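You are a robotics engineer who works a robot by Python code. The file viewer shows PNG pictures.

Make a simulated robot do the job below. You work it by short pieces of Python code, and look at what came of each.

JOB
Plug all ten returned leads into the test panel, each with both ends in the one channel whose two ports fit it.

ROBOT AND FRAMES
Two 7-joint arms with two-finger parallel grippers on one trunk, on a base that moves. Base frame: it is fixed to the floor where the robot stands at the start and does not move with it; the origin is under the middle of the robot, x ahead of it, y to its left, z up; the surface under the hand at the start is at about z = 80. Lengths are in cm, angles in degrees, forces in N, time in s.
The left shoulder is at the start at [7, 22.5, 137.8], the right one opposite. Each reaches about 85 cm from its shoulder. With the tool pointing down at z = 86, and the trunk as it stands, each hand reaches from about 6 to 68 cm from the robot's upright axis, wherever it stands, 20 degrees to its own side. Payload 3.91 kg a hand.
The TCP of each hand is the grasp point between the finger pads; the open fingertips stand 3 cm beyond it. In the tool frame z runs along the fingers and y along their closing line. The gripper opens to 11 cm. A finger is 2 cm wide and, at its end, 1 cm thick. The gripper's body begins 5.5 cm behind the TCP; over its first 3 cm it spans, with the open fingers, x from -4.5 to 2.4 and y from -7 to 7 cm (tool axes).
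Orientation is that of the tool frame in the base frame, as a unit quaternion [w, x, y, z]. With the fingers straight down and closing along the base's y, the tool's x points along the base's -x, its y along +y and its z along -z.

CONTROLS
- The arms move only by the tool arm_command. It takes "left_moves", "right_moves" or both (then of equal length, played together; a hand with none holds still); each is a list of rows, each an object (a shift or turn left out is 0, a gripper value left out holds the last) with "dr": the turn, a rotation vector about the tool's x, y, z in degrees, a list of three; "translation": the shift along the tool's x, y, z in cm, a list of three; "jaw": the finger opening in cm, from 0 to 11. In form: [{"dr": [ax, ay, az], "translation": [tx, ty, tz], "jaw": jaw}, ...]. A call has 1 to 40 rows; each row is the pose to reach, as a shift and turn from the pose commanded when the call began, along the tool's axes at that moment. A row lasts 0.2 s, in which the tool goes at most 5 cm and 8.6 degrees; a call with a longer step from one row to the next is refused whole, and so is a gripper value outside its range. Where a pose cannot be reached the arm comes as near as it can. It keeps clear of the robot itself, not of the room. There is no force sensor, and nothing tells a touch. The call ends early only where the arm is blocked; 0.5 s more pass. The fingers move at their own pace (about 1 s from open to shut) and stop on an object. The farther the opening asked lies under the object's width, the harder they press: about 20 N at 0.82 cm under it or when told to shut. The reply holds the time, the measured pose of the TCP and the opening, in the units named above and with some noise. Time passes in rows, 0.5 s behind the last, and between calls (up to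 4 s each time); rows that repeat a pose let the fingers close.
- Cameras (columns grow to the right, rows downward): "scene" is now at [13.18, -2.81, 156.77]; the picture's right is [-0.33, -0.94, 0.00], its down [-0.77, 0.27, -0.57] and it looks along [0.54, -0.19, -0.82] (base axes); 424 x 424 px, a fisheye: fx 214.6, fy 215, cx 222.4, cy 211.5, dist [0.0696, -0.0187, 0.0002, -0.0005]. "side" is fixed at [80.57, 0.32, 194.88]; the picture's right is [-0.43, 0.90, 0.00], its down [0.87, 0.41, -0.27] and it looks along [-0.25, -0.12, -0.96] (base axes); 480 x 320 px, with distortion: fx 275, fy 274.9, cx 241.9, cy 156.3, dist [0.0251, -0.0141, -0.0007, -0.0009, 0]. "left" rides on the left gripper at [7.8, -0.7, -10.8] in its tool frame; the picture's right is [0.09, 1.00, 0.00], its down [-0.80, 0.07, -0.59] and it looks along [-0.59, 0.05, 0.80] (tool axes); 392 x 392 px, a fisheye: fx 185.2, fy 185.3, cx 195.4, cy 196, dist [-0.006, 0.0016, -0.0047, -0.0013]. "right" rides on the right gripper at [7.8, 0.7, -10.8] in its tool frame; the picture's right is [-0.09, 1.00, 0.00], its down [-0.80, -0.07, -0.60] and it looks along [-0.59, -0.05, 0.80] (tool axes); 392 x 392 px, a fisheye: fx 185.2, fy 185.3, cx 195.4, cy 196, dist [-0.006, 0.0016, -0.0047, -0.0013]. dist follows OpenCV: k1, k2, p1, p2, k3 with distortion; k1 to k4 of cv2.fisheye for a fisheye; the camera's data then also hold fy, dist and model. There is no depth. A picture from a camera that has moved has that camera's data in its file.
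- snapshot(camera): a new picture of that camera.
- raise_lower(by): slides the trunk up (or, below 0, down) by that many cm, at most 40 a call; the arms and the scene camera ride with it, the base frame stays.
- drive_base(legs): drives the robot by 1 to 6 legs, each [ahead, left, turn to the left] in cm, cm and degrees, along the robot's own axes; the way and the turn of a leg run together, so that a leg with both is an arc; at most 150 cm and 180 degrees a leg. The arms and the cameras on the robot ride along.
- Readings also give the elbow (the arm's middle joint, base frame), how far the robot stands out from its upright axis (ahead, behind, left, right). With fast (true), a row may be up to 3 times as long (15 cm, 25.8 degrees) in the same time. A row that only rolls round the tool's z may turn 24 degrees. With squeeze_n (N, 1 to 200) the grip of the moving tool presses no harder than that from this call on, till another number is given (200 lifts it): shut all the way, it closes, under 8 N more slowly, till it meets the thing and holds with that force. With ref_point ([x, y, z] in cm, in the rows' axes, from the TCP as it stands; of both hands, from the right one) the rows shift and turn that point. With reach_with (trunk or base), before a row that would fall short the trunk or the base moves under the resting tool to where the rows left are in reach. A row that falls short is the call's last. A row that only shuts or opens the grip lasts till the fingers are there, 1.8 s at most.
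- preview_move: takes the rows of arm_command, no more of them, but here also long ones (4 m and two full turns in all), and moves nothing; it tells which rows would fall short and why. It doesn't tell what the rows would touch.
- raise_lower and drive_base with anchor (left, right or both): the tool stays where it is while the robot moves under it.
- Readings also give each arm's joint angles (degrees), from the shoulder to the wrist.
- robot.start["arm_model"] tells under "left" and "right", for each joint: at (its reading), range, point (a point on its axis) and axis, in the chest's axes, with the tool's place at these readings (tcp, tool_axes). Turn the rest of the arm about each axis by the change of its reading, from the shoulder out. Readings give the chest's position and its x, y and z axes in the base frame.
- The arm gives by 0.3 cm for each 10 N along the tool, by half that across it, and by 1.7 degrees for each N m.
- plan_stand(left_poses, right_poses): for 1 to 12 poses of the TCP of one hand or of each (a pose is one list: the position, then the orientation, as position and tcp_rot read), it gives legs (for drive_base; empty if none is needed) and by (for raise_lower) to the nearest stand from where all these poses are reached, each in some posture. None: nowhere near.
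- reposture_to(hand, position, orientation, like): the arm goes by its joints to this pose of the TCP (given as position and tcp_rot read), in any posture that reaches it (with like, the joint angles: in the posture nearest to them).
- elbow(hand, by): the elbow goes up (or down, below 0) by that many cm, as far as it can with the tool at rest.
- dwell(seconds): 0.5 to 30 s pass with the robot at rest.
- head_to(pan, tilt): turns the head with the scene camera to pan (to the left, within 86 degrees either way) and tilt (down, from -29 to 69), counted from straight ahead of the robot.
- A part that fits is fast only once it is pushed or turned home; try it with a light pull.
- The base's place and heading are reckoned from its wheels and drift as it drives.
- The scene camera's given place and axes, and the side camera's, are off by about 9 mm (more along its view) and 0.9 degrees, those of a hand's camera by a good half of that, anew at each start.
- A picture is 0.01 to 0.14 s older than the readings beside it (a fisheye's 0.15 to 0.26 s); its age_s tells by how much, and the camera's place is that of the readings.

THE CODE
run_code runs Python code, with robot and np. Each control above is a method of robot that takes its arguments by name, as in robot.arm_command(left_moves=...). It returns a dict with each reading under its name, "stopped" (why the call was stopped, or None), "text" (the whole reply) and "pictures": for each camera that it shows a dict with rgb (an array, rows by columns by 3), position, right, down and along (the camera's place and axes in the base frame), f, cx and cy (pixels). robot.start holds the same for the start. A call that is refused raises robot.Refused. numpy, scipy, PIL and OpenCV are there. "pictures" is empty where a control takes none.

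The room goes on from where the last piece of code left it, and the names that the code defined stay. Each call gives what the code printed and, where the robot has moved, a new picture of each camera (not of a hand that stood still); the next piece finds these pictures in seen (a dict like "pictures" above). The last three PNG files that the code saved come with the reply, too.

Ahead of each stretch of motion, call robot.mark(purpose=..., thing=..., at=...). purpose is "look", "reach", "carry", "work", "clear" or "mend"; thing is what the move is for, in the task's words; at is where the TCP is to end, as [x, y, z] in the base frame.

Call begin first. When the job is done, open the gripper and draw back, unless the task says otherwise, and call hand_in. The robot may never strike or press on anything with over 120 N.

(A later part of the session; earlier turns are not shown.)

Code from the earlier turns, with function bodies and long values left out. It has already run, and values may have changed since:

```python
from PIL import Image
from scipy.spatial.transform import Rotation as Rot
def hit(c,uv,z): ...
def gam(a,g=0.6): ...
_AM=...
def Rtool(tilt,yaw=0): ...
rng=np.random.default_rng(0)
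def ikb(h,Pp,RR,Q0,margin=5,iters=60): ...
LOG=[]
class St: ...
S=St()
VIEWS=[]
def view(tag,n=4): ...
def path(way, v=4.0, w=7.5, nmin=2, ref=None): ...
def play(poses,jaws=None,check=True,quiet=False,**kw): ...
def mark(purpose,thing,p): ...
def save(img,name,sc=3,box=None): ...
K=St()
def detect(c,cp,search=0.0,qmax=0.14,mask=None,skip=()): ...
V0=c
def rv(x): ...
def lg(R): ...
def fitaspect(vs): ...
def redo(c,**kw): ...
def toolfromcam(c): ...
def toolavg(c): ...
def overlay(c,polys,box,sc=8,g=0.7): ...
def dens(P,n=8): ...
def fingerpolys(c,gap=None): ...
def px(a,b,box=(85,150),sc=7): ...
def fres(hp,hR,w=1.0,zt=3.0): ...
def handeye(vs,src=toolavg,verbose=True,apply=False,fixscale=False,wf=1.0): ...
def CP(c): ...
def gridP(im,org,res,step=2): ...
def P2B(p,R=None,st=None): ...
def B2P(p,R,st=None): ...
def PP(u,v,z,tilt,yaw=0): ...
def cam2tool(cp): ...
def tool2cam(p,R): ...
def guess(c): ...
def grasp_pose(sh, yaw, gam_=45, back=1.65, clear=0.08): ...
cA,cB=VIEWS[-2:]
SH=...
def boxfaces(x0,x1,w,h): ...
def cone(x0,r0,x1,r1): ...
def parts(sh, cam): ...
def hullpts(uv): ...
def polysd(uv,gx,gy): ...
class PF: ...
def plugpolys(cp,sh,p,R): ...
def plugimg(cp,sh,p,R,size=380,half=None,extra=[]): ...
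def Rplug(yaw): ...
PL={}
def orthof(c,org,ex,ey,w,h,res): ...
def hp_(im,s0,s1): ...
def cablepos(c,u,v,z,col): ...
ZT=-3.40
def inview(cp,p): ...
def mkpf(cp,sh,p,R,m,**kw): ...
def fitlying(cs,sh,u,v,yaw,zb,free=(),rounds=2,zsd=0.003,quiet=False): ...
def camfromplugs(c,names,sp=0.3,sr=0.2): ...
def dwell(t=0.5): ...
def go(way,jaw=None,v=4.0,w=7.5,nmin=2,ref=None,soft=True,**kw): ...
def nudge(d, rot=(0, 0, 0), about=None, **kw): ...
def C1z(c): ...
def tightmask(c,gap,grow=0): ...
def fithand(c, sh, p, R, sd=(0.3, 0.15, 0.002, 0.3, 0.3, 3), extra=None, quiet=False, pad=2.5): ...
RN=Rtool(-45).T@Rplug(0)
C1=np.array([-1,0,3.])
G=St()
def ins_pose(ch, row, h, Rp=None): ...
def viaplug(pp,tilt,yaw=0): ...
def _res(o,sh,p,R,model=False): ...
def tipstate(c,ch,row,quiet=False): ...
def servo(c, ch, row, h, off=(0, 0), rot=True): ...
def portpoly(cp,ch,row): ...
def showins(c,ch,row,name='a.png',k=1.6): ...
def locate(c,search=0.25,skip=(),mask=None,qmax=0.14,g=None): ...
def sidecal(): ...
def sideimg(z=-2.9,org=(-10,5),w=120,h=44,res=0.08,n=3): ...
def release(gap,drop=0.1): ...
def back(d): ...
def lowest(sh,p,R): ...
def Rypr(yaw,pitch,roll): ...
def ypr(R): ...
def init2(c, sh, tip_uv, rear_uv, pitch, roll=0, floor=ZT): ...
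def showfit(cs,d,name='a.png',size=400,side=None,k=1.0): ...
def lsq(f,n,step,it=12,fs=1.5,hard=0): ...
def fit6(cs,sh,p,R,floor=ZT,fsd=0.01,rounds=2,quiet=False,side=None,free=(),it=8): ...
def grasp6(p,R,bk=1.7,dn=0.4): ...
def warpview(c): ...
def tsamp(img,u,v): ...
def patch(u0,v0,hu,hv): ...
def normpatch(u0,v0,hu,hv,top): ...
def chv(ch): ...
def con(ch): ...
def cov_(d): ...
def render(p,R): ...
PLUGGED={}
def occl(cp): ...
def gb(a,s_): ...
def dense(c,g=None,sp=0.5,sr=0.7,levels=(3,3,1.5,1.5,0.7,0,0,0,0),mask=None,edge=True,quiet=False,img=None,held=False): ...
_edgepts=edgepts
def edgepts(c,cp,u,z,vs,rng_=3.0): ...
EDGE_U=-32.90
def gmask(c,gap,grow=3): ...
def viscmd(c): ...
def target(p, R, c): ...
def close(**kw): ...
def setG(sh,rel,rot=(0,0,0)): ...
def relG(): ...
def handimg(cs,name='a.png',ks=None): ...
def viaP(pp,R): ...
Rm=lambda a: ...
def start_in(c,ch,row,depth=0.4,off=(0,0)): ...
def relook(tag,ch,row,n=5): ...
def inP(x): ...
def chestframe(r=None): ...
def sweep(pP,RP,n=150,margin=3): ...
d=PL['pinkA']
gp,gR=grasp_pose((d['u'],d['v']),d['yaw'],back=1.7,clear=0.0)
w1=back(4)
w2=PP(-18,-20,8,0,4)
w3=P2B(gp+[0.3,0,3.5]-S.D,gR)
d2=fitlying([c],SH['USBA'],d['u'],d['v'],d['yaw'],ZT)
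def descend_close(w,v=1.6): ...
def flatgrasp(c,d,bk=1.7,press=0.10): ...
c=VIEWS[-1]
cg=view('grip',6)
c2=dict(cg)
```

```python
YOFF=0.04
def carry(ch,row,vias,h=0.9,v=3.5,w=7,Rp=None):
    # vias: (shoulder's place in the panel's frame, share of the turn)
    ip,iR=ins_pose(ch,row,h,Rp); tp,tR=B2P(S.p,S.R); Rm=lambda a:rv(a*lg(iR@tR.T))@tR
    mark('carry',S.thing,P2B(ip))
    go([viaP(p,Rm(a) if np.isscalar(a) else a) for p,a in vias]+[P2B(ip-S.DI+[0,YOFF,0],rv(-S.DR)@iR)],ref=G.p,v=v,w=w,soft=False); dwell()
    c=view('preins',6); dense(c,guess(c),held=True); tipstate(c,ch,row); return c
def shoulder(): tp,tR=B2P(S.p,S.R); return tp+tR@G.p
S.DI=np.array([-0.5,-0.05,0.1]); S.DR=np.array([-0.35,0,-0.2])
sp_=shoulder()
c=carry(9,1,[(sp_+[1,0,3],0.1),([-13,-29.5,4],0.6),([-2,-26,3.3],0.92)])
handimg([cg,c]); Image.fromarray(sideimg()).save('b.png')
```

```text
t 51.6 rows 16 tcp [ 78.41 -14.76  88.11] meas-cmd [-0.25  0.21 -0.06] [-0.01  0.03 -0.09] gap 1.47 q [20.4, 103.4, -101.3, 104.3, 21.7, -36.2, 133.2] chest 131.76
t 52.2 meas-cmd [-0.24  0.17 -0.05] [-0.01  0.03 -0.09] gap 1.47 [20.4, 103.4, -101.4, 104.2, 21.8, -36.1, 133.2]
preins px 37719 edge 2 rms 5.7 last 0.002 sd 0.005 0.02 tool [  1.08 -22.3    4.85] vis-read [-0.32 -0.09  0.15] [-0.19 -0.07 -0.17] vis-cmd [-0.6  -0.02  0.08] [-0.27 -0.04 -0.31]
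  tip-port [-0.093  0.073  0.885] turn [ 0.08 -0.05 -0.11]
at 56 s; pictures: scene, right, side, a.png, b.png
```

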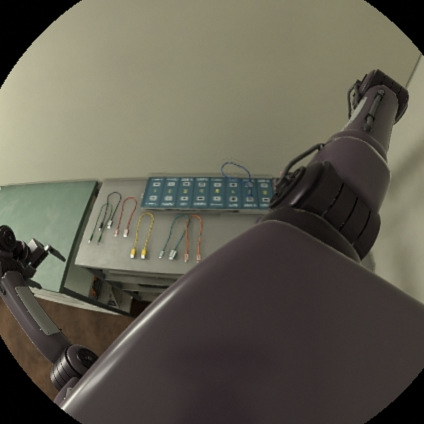

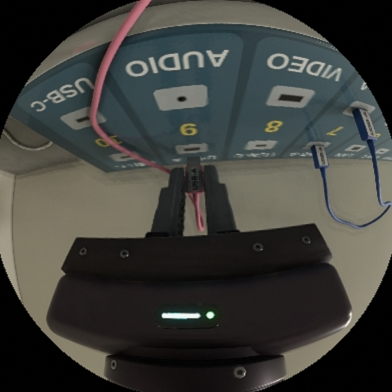

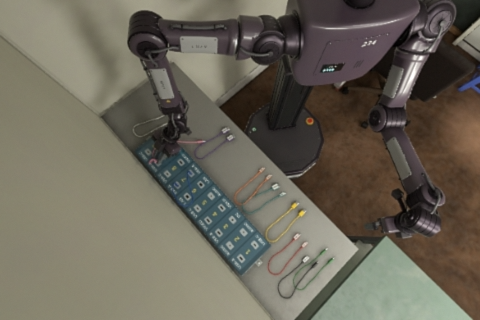

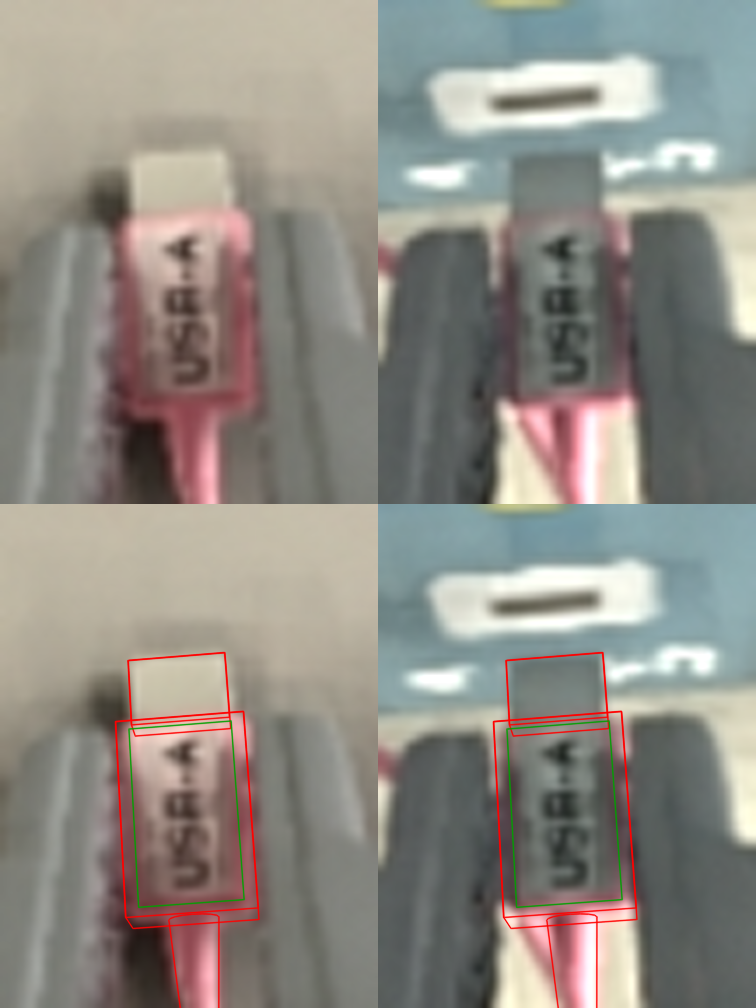

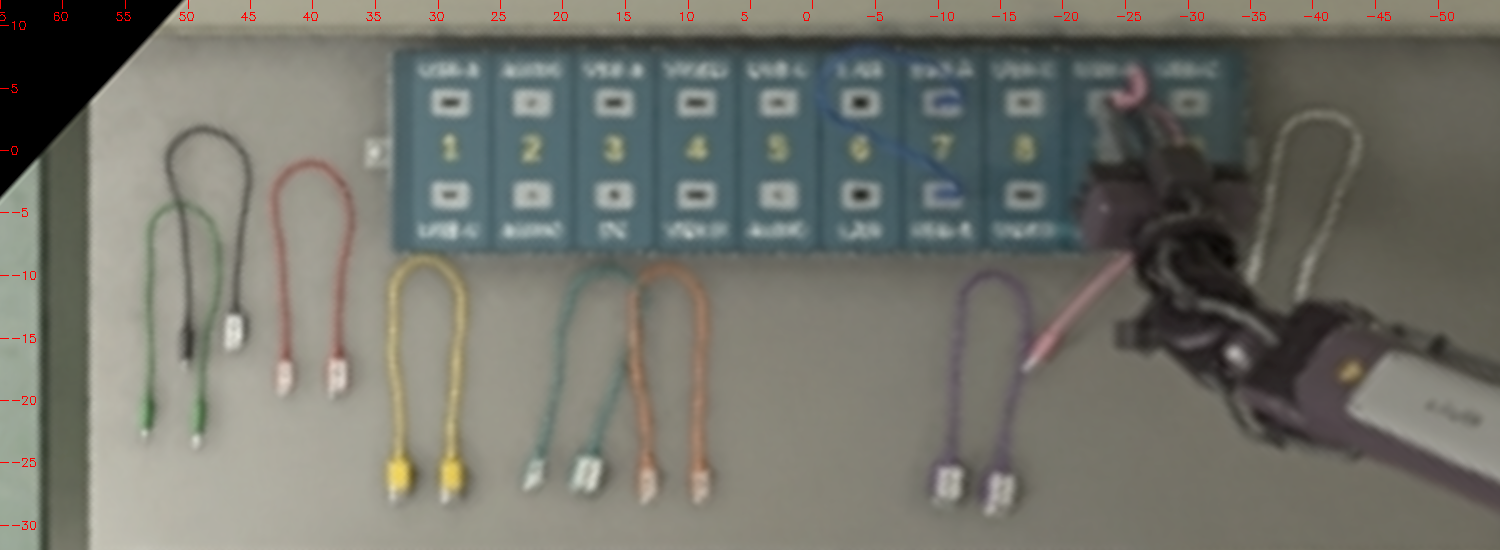

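```python
def start_in(c,ch,row,depth=0.5,off=(0,0)):
    off=(off[0],off[1]+YOFF)
    e,er=tipstate(c,ch,row,True); w0=servo(c,ch,row,max(0.25,e[2]*0.45),off); w=servo(c,ch,row,-depth,off); mark('work',S.thing,w[0]-[0,0,G.sh['Lt']-depth])
    S.depthcmd=depth
    go([w0,w],v=0.45); return relook('in',ch,row)
def press(ch,row,over=0.75,lat=(0,0)):
    dz=G.sh['Lt']+over-S.depthcmd; S.depthcmd+=dz
    go([nudge([0.03+lat[0],lat[1],-dz],(0,0.7,0),about=G.p+G.R[:,0]*0.5)],v=0.45); return relook('home',ch,row)
def pull(ch,row,depth):
    dz=S.depthcmd-depth+0.17; S.depthcmd-=dz
    go([nudge([-0.03,0,dz],(0,-0.7,0),about=G.p+G.R[:,0]*0.5)],v=0.8); return relook('pull',ch,row)
def insert(ch,row,off=(0,0),over=0.75,mind=0.12,fresh=True):
    c=VIEWS[-1]
    if fresh: c=relook('preins2',ch,row,4)
    c=start_in(c,ch,row,off=off); e,_=tipstate(c,ch,row,True)
    if -e[2]<mind: print('NOT IN YET'); showins(c,ch,row); return False
    return finish(ch,row,over)
def finish(ch,row,over=0.75,lat=(0,0)):
    c=press(ch,row,over,lat); e,_=tipstate(c,ch,row,True)
    if -e[2]<G.sh['Lt']-0.07: print('NOT HOME'); showins(c,ch,row); return False
    c=pull(ch,row,-e[2]); showins(c,ch,row); e2,_=tipstate(c,ch,row,True); print('HOME, depth %.3f -> %.3f'%(-e[2],-e2[2])); PLUGGED[(ch,row)]=S.thing; return True
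insert(9,1)
```

```text
preins2 px 37711 edge 2 rms 5.6 last 0.001 sd 0.005 0.02 tool [  1.08 -22.29   4.85] vis-read [-0.33 -0.09  0.15] [-0.19 -0.07 -0.18] vis-cmd [-0.6  -0.02  0.08] [-0.27 -0.05 -0.32]
  tip-port [-0.094  0.075  0.886] turn [ 0.08 -0.05 -0.12]
t 62.4 rows 6 tcp [ 78.46 -14.99  87.11] meas-cmd [-0.29  0.02  0.33] [ 0.12 -0.27 -0.21] gap 1.47 q [20.0, 100.8, -102.0, 101.8, 23.0, -36.4, 133.5] chest 131.84
in px 36826 edge 1 rms 5.3 last 0.0 sd 0.005 0.02 tool [  1.14 -22.38   3.7 ] vis-read [-0.3  -0.09  0.04] [-0.17 -0.14 -0.19] vis-cmd [-0.63 -0.07  0.32] [-0.08 -0.46 -0.42]
  tip-port [-0.009 -0.001 -0.246] turn [ 0.19 -0.41 -0.1 ]
t 65.9 rows 5 tcp [ 78.48 -15.03  86.42] meas-cmd [-0.34 -0.03  0.71] [ 0.13 -1.08 -0.2 ] gap 1.47 q [19.8, 99.5, -102.1, 100.2, 23.0, -36.1, 133.8] chest 131.91
home px 35756 edge 3 rms 5.5 last 0.003 sd 0.005 0.02 tool [  1.14 -22.4    3.11] vis-read [-0.31 -0.    0.04] [-0.25 -0.01 -0.03] vis-cmd [-0.7  -0.08  0.8 ] [-0.17 -1.11 -0.32]
  tip-port [-0.003 -0.022 -0.842] turn [ 0.1  -0.37 -0.01]
t 69.0 rows 3 tcp [ 78.52 -15.04  86.46] meas-cmd [-0.22 -0.03 -0.15] [-0.04  0.33 -0.11] gap 1.47 q [19.9, 100.5, -101.8, 101.3, 22.2, -35.8, 133.8] chest 131.81
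pull px 36707 edge 2 rms 5.5 last 0.001 sd 0.005 0.02 tool [  1.2  -22.4    3.16] vis-read [-0.34 -0.03  0.04] [-0.15  0.02 -0.09] vis-cmd [-0.57 -0.08 -0.06] [-0.24  0.44 -0.24]
  tip-port [-0.01  -0.023 -0.833] turn [0.03 0.49 0.07]
HOME, depth 0.842 -> 0.833
at 70 s; pictures: scene, right, side, a.png
```

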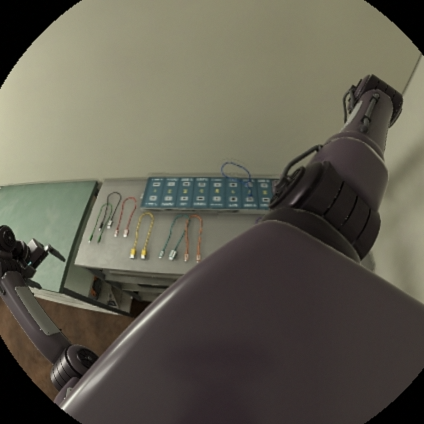

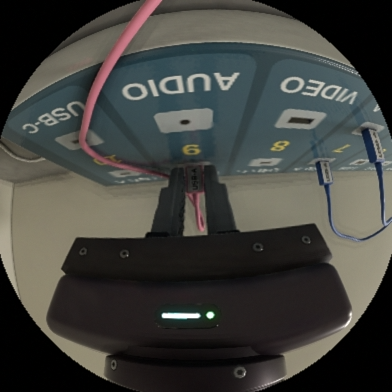

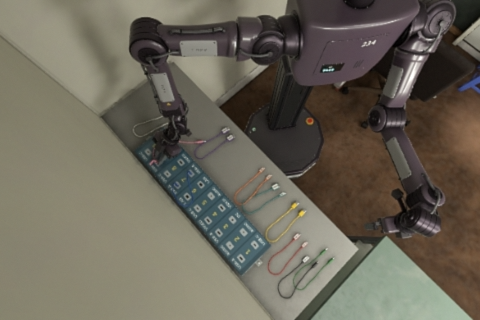

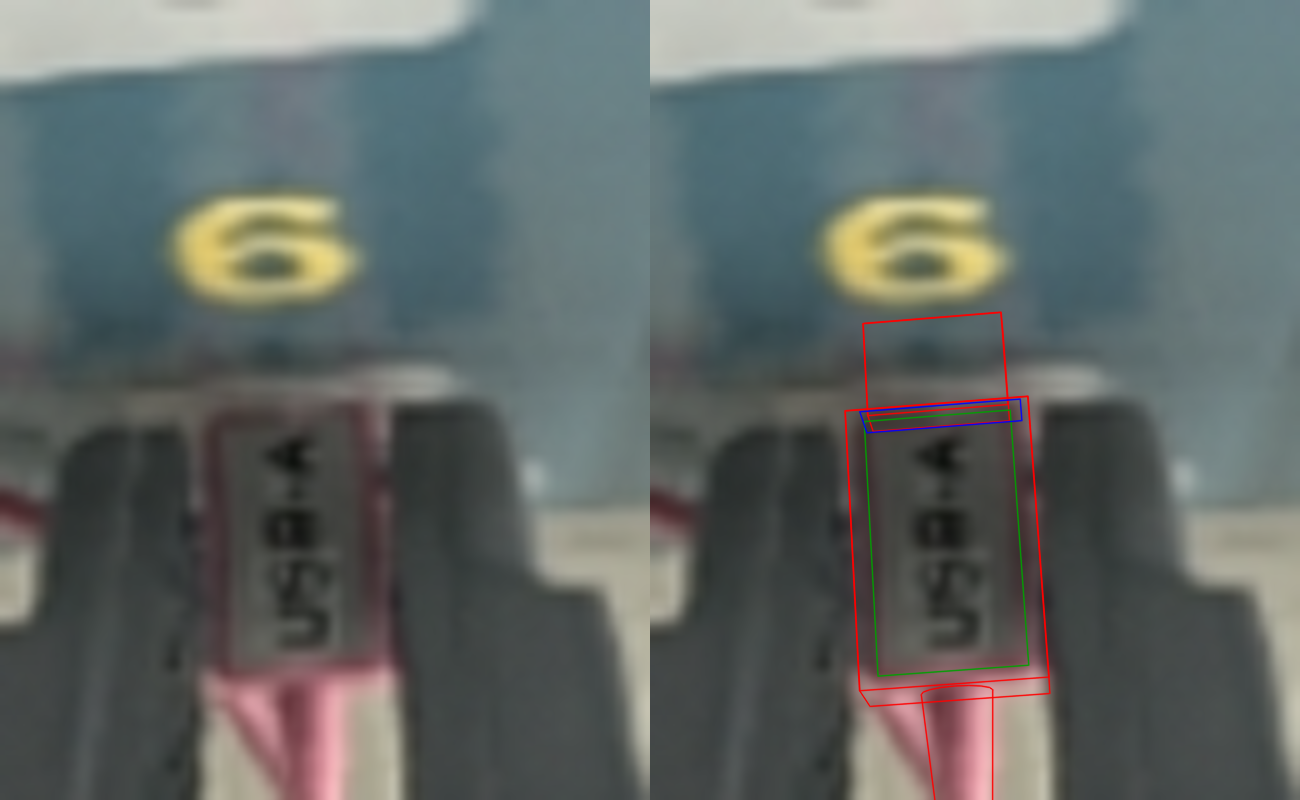

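```python
YOFF=0.02
release(2.6)
w1=back(4.5); w2=PP(-11,-25,9,5,-15); mark('reach',S.thing,w2[0])
go([w1,w2]); c=view('B',6); dense(c,guess(c),sr=1.5)
save(gam(c['rgb'],0.8),'a.png',3); Image.fromarray(sideimg()).save('b.png')
```

```text
t 71.4 rows 2 tcp [ 78.63 -15.02  86.59] meas-cmd [-0.12 -0.01  0.08] [-0.02  0.22 -0.1 ] gap 2.56 q [19.9, 100.4, -101.8, 101.2, 22.3, -36.0, 133.8] chest 131.85
t 73.8 rows 10 tcp [ 65.68 -17.59  92.42] meas-cmd [-0.28  0.    0.02] [-0.03  0.27 -0.19] gap 2.56 q [17.5, 123.3, -90.7, 117.5, -15.2, 0.9, 159.3] chest 131.79
B px 11941 edge 0 rms 4.7 last 0.0 sd 0.022 0.05 tool [-11.5  -24.99   9.14] vis-read [-0.25  0.02  0.11] [-0.17 -0.02  0.06] vis-cmd [-0.5   0.01  0.14] [-0.27  0.27 -0.06]
at 78 s; pictures: scene, right, side, a.png, b.png
```

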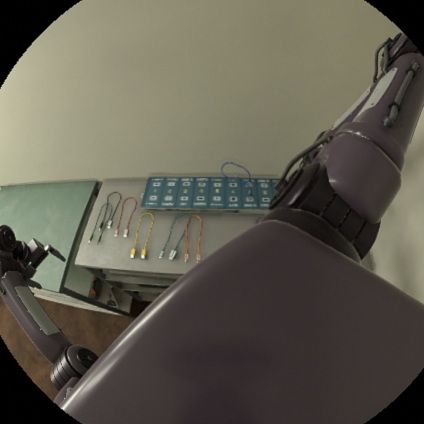

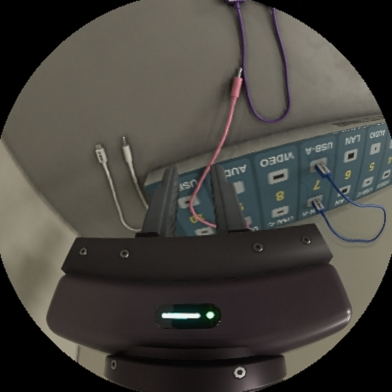

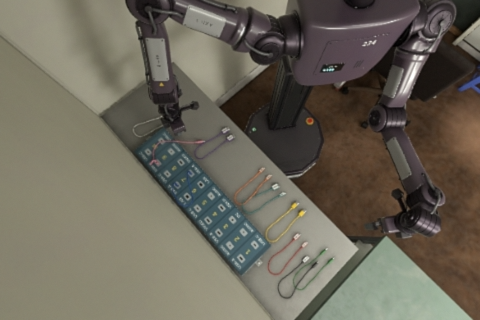

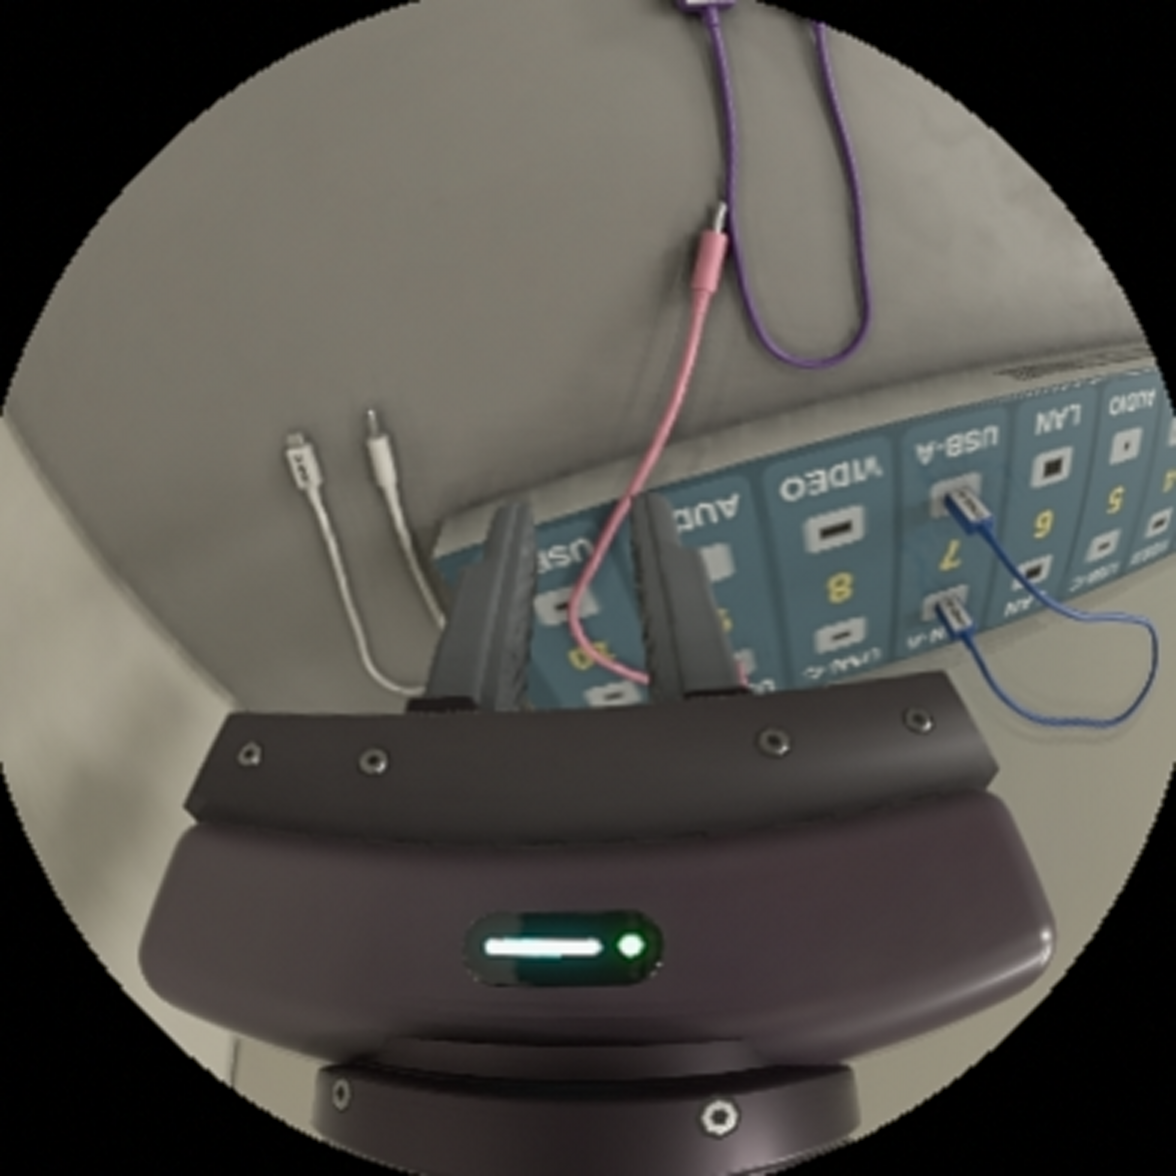

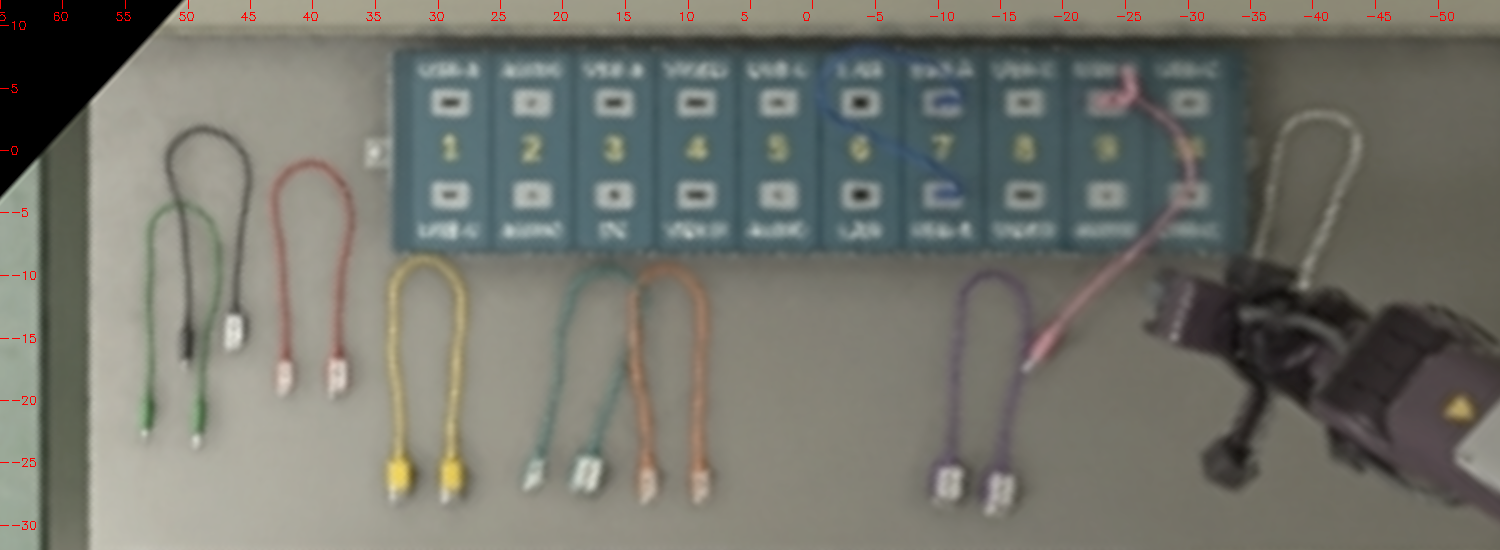

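```python
cB1=VIEWS[-1]; res=[]
for pit in(10,22):
    p,R,k=init2(cB1,SH['AUD'],(240.5,67),(234.7,97),pit); print(pit,k); res.append(fit6([cB1],SH['AUD'],p,R,side=S.sidepic,fsd=0.005))
d=min(res,key=lambda d:d['rms'])
def level(R): y,p,r=ypr(R); return Rypr(y,p,0)
gp,gR=grasp6(d['p'],level(d['R']),dn=0.55); S.D=np.array([-0.42,0.03,0.1]); mark('reach',S.thing,P2B(gp))
go([P2B(gp+3.5*level(d['R'])[:,2]-S.D,gR)],jaw=2.3); c=view('prepick',6); dense(c,guess(c),sr=1.0)
d=fit6(VIEWS[-2:],SH['AUD'],d['p'],d['R'],floor=None,free=('L','W','Lt')); showfit(VIEWS[-2:],d,side=S.sidepic)
```

```text
10 1.0537261343778719
shoulder [-16.589 -17.775  -2.976] ypr [-30.5   9.6  -0.3] lowest -0.000 rms 0.794 sd [0.01 0.   0.01 0.1  1.14 0.28] 2 {}
22 1.0799670355521
shoulder [-16.589 -17.776  -2.976] ypr [-30.5   9.6   0.4] lowest -0.000 rms 0.799 sd [0.01 0.   0.01 0.1  1.15 0.3 ] 2 {}
t 80.3 rows 9 tcp [ 62.37 -11.49  86.72] meas-cmd [-0.28 -0.05  0.18] [-0.13  0.27  0.05] gap 2.27 q [18.5, 100.9, -87.0, 90.7, -27.3, 44.8, 170.7] chest 131.79
prepick px 7144 edge 13 rms 4.9 last 0.0 sd 0.016 0.04 tool [-14.76 -18.86   3.1 ] vis-read [-0.16  0.09 -0.18] [ 0.13 -0.15  0.1 ] vis-cmd [-0.4   0.02 -0.04] [-0.06  0.11  0.24]
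shoulder [-16.552 -17.718  -3.245] ypr [-31.2  12.5  -0.4] lowest -0.292 rms 0.848 sd [0.   0.   0.01 0.1  0.41 0.07] 2 {'L': 2.356, 'W': 0.83, 'Lt': 1.281}
at 82 s; pictures: scene, right, side, a.png
```

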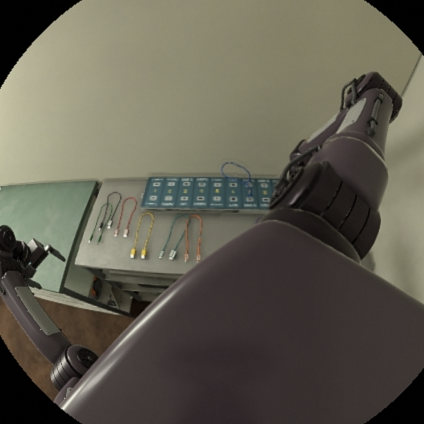

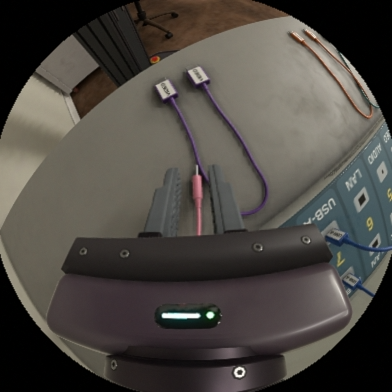

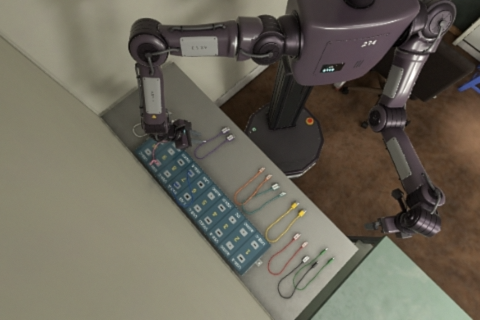

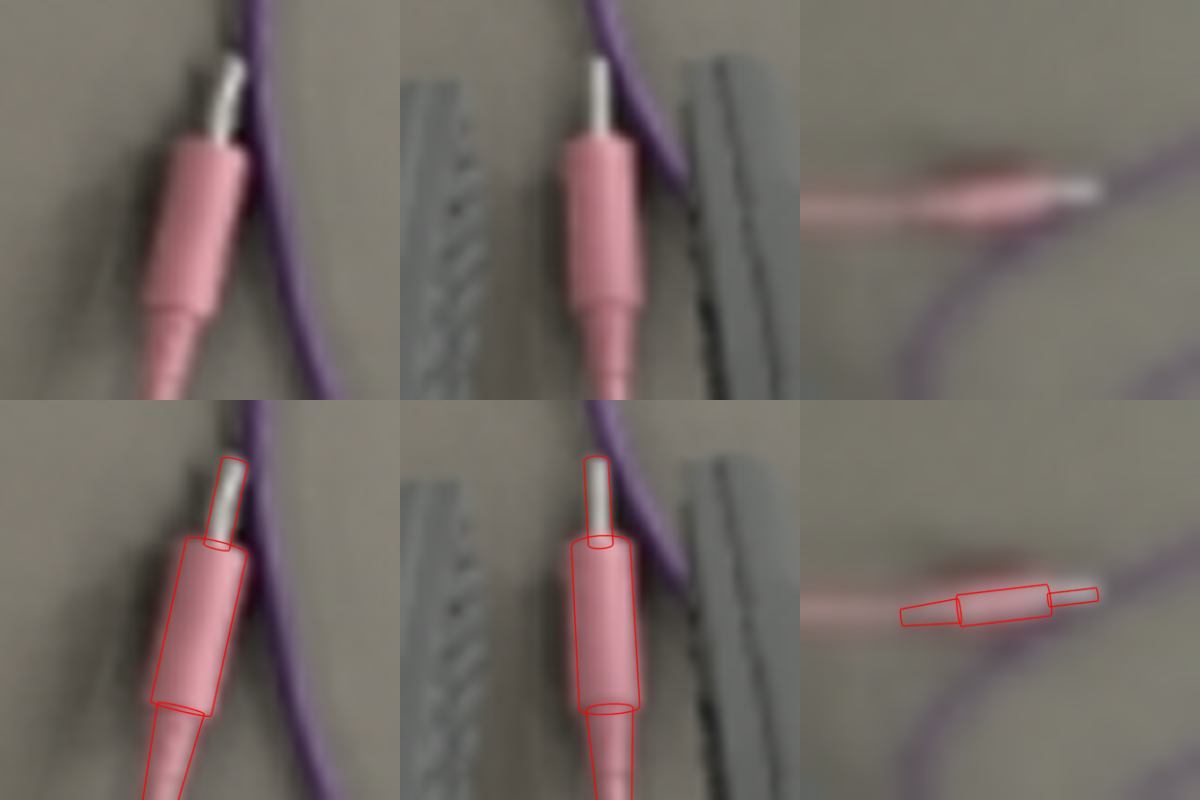

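```python
SH['AUD'].update(L=2.32,W=0.88,H=0.88,Lt=1.26)
sideimg(); d=fit6(VIEWS[-2:],SH['AUD'],d['p']+[0,0,0.27],d['R'],side=S.sidepic,fsd=0.003)
c=view('prepick2',5); dense(c,VIEWS[-2]['cp']); d1=fit6([c],SH['AUD'],d['p'],d['R'],side=S.sidepic,fsd=0.003)
gp,gR=grasp6(d['p'],level(d['R']),dn=0.38); print('C1 over bench',(gp+gR@C1)[2]-ZT)
w=target(gp,gR,c); mark('reach',S.thing,w[0])
go([w],v=1.6,soft=False); dwell(); c=view('pick',6); dense(c,guess(c),sr=1.0)
d3=fit6([cB1,VIEWS[-2],c],SH['AUD'],d['p'],d['R'],fsd=0.003); d4=fit6([cB1,VIEWS[-2],c],SH['AUD'],d['p'],d['R'],floor=None); showfit([cB1,VIEWS[-2],c],d3)
def inhand(c,q):
    tp,tR=cam2tool(c['cp']); R=tR.T@q['R']
    if q['sh']['k']=='cyl': y=np.cross(RN[:,2],R[:,0]); y/=np.linalg.norm(y); R=np.stack([R[:,0],y,np.cross(R[:,0],y)],1)
    p=tR.T@(q['p']-tp); print('rel C1',(RN.T@(p-C1)).round(3),'tip',(RN.T@(p+R[:,0]*q['sh']['Lt']-C1)).round(3),lg(RN.T@R).round(1)); return p,R
for q in(d3,d4): inhand(c,q)
```

```text
shoulder [-16.571 -17.753  -2.975] ypr [-30.6   8.6  -0.4] lowest -0.010 rms 0.947 sd [0.   0.   0.   0.1  0.38 0.07] 3 {}
prepick2 px 7143 edge 13 rms 4.9 last 0.0 sd 0.016 0.04 tool [-14.76 -18.86   3.1 ] vis-read [-0.16  0.09 -0.18] [ 0.14 -0.16  0.1 ] vis-cmd [-0.4   0.02 -0.04] [-0.06  0.1   0.25]
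shoulder [-16.535 -17.729  -2.971] ypr [-31.3  11.8  -0.5] lowest -0.002 rms 0.873 sd [0.01 0.   0.02 0.1  1.02 0.09] 2 {}
C1 over bench 0.30224898161159297
t 90.4 rows 4 tcp [ 62.82 -11.74  83.44] meas-cmd [-0.35 -0.02  0.09] [-0.18  0.34 -0.04] gap 2.27 q [17.5, 94.5, -88.2, 83.4, -25.3, 46.5, 170.7] chest 131.79
t 91.0 meas-cmd [-0.15  0.01  0.18] [-0.41  0.22  0.05] gap 2.27 [17.6, 94.5, -88.2, 83.4, -25.4, 46.5, 170.7]
pick px 6704 edge 11 rms 5.5 last 0.001 sd 0.014 0.04 tool [-14.25 -19.02  -0.19] vis-read [-0.23  0.07 -0.24] [ 0.31 -0.24 -0.02] vis-cmd [-0.41  0.13 -0.14] [-0.08 -0.04  0.02]
shoulder [-16.538 -17.736  -2.985] ypr [-31.5  10.9  -0.6] lowest -0.017 rms 1.010 sd [0.   0.   0.   0.1  0.3  0.05] 3 {}
shoulder [-16.549 -17.71   -3.303] ypr [-31.7  13.8  -0.6] lowest -0.373 rms 0.860 sd [0.   0.   0.01 0.1  0.3  0.05] 3 {}
rel C1 [1.605 0.072 0.461] tip [2.864 0.058 0.413] [ 0.   2.2 -0.6]
rel C1 [1.675 0.056 0.15 ] tip [2.93  0.038 0.038] [ 0.   5.1 -0.9]
at 92 s; pictures: scene, right, side, a.png
```

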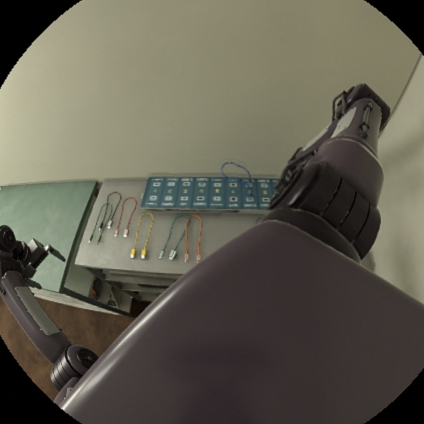

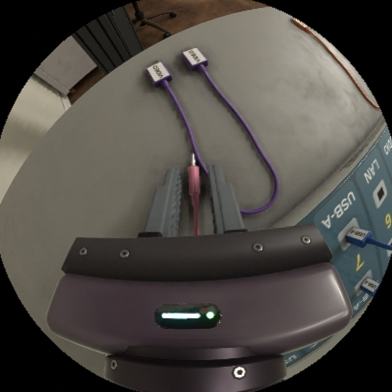

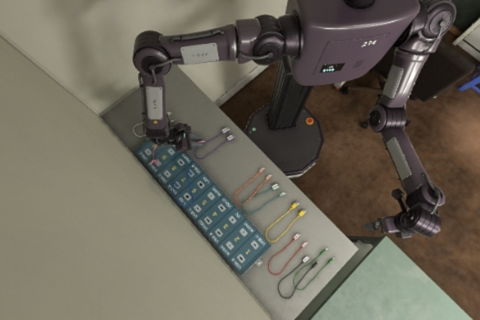

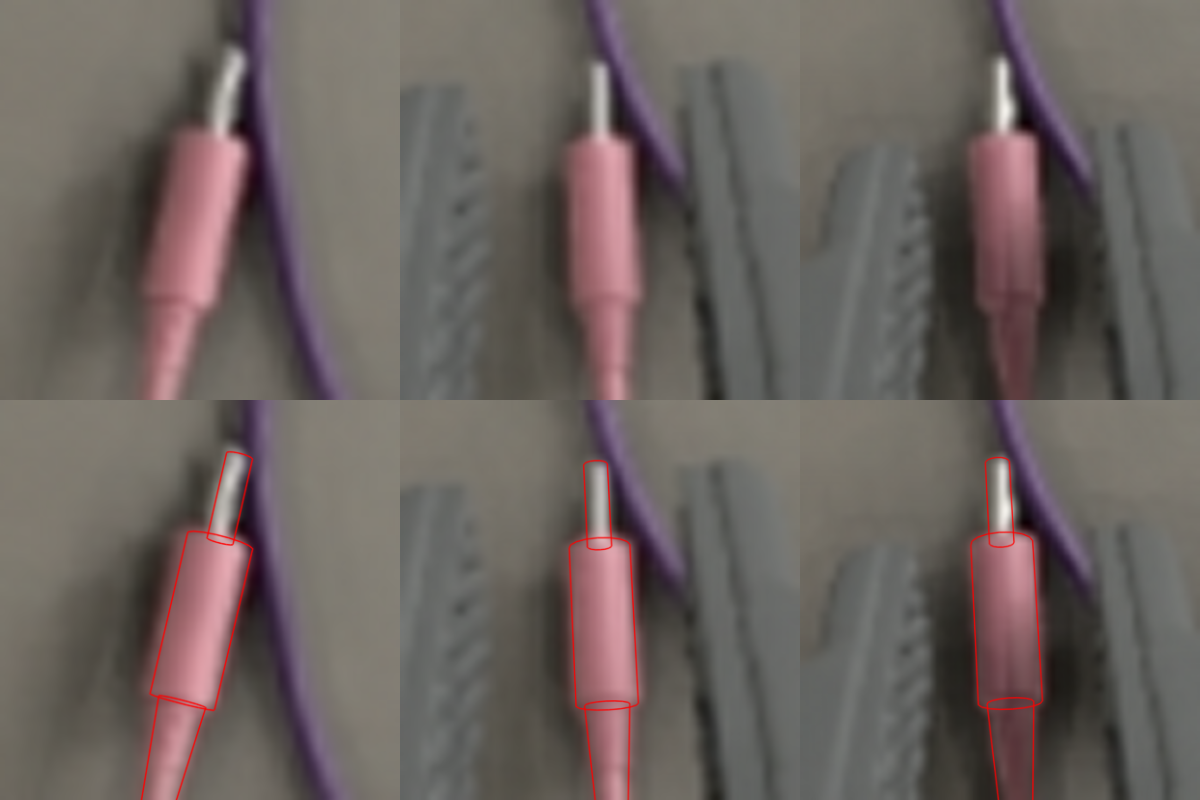

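```python
for c in (VIEWS[-2],VIEWS[-1]):
    c2=dict(c); dense(c2,c['cp'],edge=False,img='a.png',sr=1.0); print('   C1z',C1z(c2).round(3))
    for k in('purpL','purpR'):
        q=PL[k]; _=fitlying([c2],q['sh'],q['u'],q['v'],q['yaw'],ZT); print('      was',round(q['u'],3),round(q['v'],3),round(q['yaw'],1))
    E=edgepts(c2,CP(c2),EDGE_U,ZT,np.arange(-54,56,3.),3); X=hit(CP(c2),np.array([e[1] for e in E]),ZT-0.66); print(X[:,:2].round(2).T)
c=cB1; q=PL['purpR']; print(inview(CP(c),q['p']))
```

```text
prepick2 px 7136 edge 0 rms 4.8 last 0.0 sd 0.037 0.07 tool [-14.76 -18.9    3.2 ] vis-read [-0.16  0.05 -0.08] [0.1  0.06 0.14] vis-cmd [-0.41 -0.03  0.06] [-0.09  0.32  0.28]
   C1z 3.576
u -27.772 v -10.565 yaw -7.1 bottom -3.400 axis -2.874 top -2.348 {} rms 0.58 sd [0.005 0.006 0.166 0.003] 1
      was -27.823 -10.562 -7.5
u -28.361 v -14.725 yaw -6.2 bottom -3.401 axis -2.881 top -2.362 {} rms 0.57 sd [0.006 0.006 0.17  0.003] 1
      was -28.408 -14.738 -7.2
[[-33.07 -33.08 -33.1  -33.1  -33.07 -33.09 -33.1  -33.12 -33.12 -33.12 -33.14 -33.14 -33.15]
 [-24.03 -21.01 -18.   -14.98 -11.97  -8.95  -5.92  -2.89   0.13   3.16   6.19   9.22  12.25]]
pick px 6719 edge 0 rms 5.2 last 0.001 sd 0.031 0.07 tool [-14.29 -19.1   -0.01] vis-read [-0.28 -0.   -0.07] [0.16 0.15 0.02] vis-cmd [-0.46  0.05  0.03] [-0.23  0.35  0.06]
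   C1z 0.381
u -27.821 v -10.547 yaw -7.0 bottom -3.401 axis -2.875 top -2.348 {} rms 0.59 sd [0.005 0.005 0.157 0.003] 1
      was -27.823 -10.562 -7.5
u -28.434 v -14.711 yaw -6.4 bottom -3.408 axis -2.889 top -2.369 {} rms 0.61 sd [0.006 0.005 0.146 0.003] 1
      was -28.408 -14.738 -7.2
[[-33.31 -33.3  -33.32 -33.32 -33.31 -33.3  -33.32 -33.31 -33.33 -33.34 -33.32]
 [-24.08 -21.03 -17.99 -14.95 -11.9   -8.86  -5.81  -2.77   0.3    3.35   6.39]]
False
at 92 s; pictures: a.png
```

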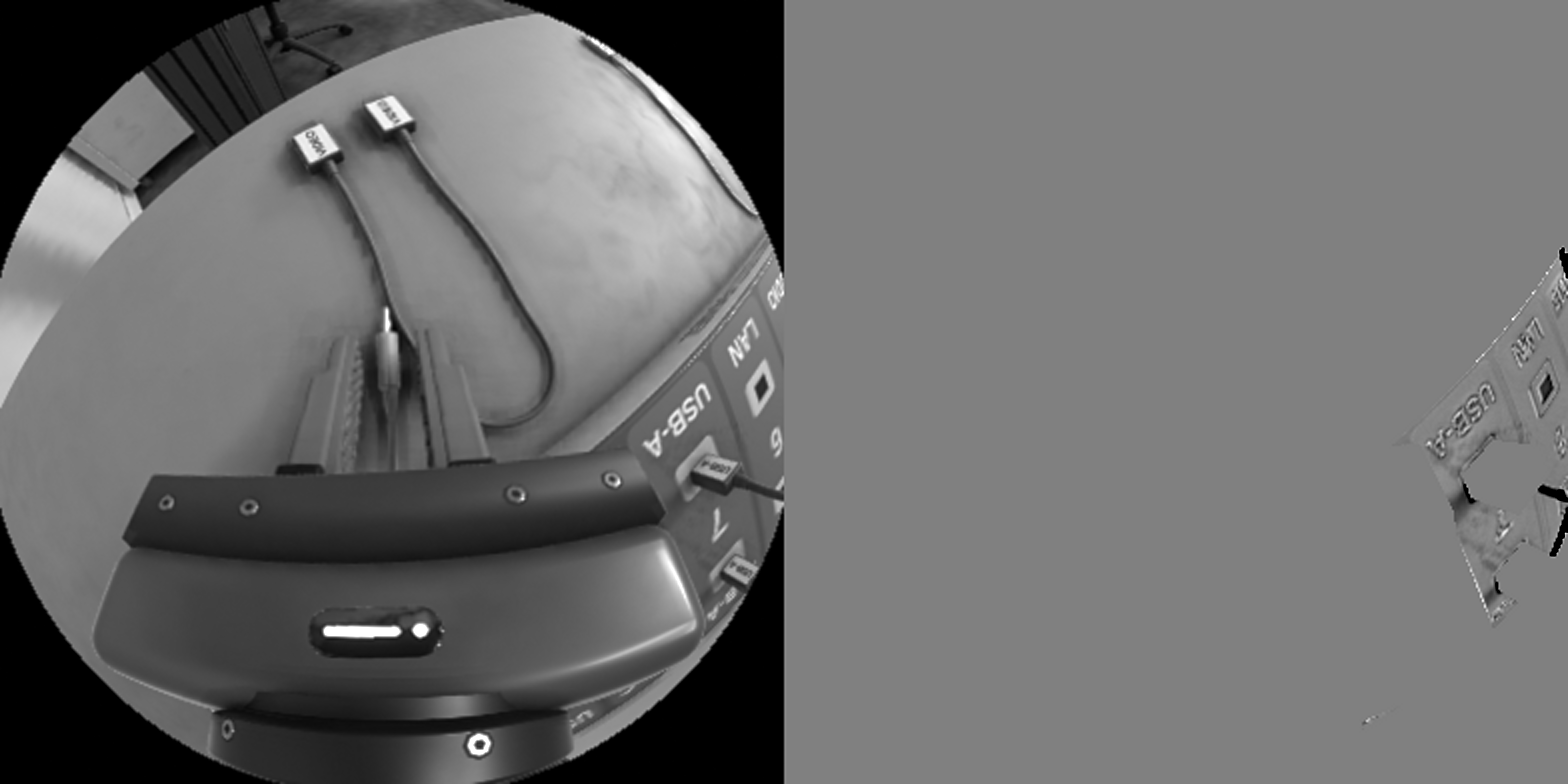

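```python
edgepts=_edgepts; EDGE_U=-32.59
for c in VIEWS[-2:]: dense(c,sr=1.0); print('  C1z',C1z(c).round(3))
c=VIEWS[-1]
d3=fit6([cB1,VIEWS[-2],c],SH['AUD'],d['p'],d['R'],fsd=0.003); d4=fit6([cB1,VIEWS[-2],c],SH['AUD'],d['p'],d['R'],floor=None)
for q in(d3,d4): inhand(c,q)
close(); cg=view('grip',6); dense(cg,c['cp'],sr=1.0); print('  C1z',C1z(cg).round(3))
G.sh=SH['AUD']; G.p,G.R=inhand(cg,d3)
p,R=fithand(cg,G.sh,G.p,G.R,sd=(0.3,0.15,0.002,0.01,0.3,2)); print((RN.T@(p-C1)).round(3),lg(RN.T@R).round(1)); handimg([c,cg])
```

```text
prepick2 px 7136 edge 13 rms 4.8 last 0.0 sd 0.016 0.04 tool [-14.78 -18.91   3.26] vis-read [-0.18  0.04 -0.02] [0.03 0.14 0.12] vis-cmd [-0.43 -0.04  0.12] [-0.17  0.4   0.26]
  C1z 3.637
pick px 6719 edge 11 rms 5.2 last 0.0 sd 0.013 0.04 tool [-14.29 -19.1    0.  ] vis-read [-0.28 -0.01 -0.05] [0.15 0.17 0.02] vis-cmd [-0.46  0.05  0.05] [-0.25  0.37  0.06]
  C1z 0.396
shoulder [-16.588 -17.797  -2.929] ypr [-31.6  13.8  -0.6] lowest -0.000 rms 0.867 sd [0.   0.   0.   0.1  0.22 0.05] 3 {}
shoulder [-16.588 -17.797  -2.934] ypr [-31.6  14.   -0.6] lowest -0.009 rms 0.864 sd [0.   0.   0.01 0.1  0.29 0.05] 3 {}
rel C1 [1.625 0.036 0.316] tip [2.879 0.017 0.197] [ 0.   5.4 -0.9]
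rel C1 [1.626 0.036 0.311] tip [2.88  0.017 0.188] [ 0.   5.6 -0.9]
t 97.7 rows 2 tcp [ 62.96 -11.7   83.54] meas-cmd [-0.21  0.03  0.19] [-0.36  0.32  0.17] gap 0.77 q [17.6, 94.5, -88.1, 83.5, -25.5, 46.5, 170.7] chest 131.79
grip px 6641 edge 11 rms 5.2 last 0.001 sd 0.014 0.04 tool [-14.36 -19.09   0.02] vis-read [-0.29 -0.01 -0.05] [ 0.09  0.14 -0.05] vis-cmd [-0.53  0.07  0.06] [-0.3   0.44  0.05]
  C1z 0.411
rel C1 [1.561 0.012 0.29 ] tip [ 2.816 -0.007  0.171] [ 0.   5.5 -0.9]
in hand: change [ 0.042 -0.037 -0.    -0.     0.156 -1.62 ] rms 0.96 shoulder in tool [0.335 0.025 3.931]
[ 1.602 -0.025  0.286] [-0.   5.6 -2.5]
at 98 s; pictures: scene, right, side, a.png
```

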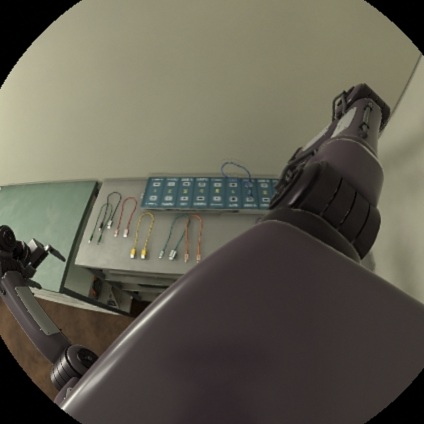

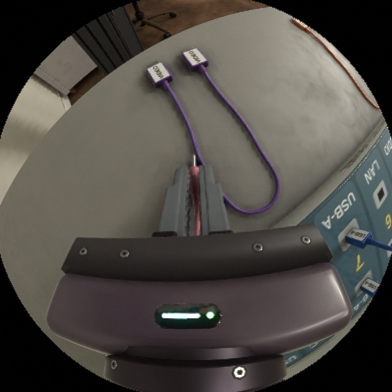

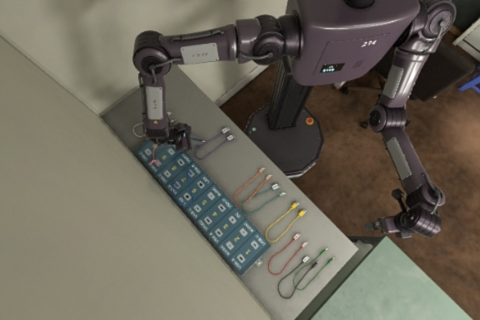

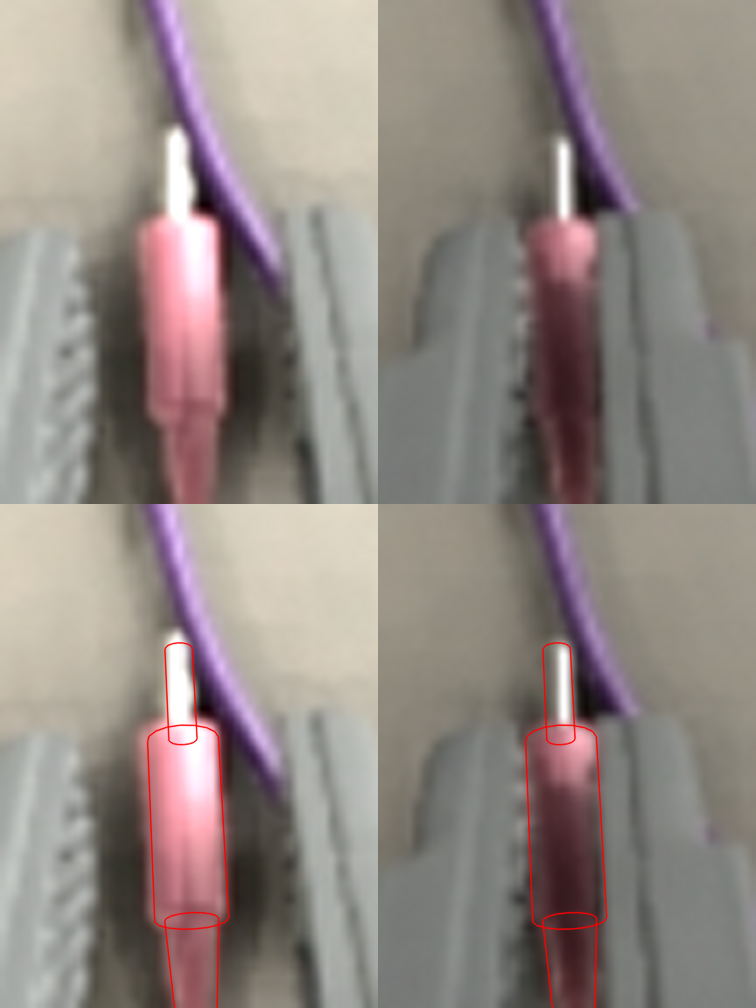

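```python
setG(SH['AUD'],[1.58,-0.005,0.29],(0,5.5,-1.2)); sp_=shoulder()
c=carry(9,0,[(sp_+[0.5,-0.3,3.5],0.15),([-8.5,-21,3.8],0.7)])
p,R=fithand(c,G.sh,G.p,G.R,sd=(0.3,0.15,0.002,0.01,0.3,2)); print((RN.T@(p-C1)).round(3),lg(RN.T@R).round(1))
handimg([cg,c]); showins(c,9,0,'b.png')
```

```text
t 100.8 rows 14 tcp [ 71.38 -14.86  88.8 ] meas-cmd [-0.26  0.05  0.12] [-0.14  0.3   0.04] gap 0.77 q [14.6, 107.3, -101.6, 115.3, 24.6, -38.7, 130.9] chest 131.79
t 101.3 meas-cmd [-0.28  0.05  0.12] [-0.23  0.39 -0.11] gap 0.77 [14.6, 107.4, -101.5, 115.3, 24.5, -38.6, 131.0]
preins px 15427 edge 3 rms 4.9 last 0.001 sd 0.01 0.03 tool [ -5.93 -22.32   5.42] vis-read [-0.3  -0.01  0.07] [-0.22 -0.11 -0.17] vis-cmd [-0.59 -0.05  0.14] [-0.5   0.24 -0.34]
  tip-port [-0.108  0.003  0.929] turn [-0.15  0.24 -0.14]
in hand: change [ 0.018  0.018  0.     0.    -0.133  1.837] rms 1.17 shoulder in tool [ 0.334 -0.013  3.926]
[1.598 0.013 0.288] [0.1 5.4 0.6]
at 101 s; pictures: scene, right, side, a.png, b.png
```

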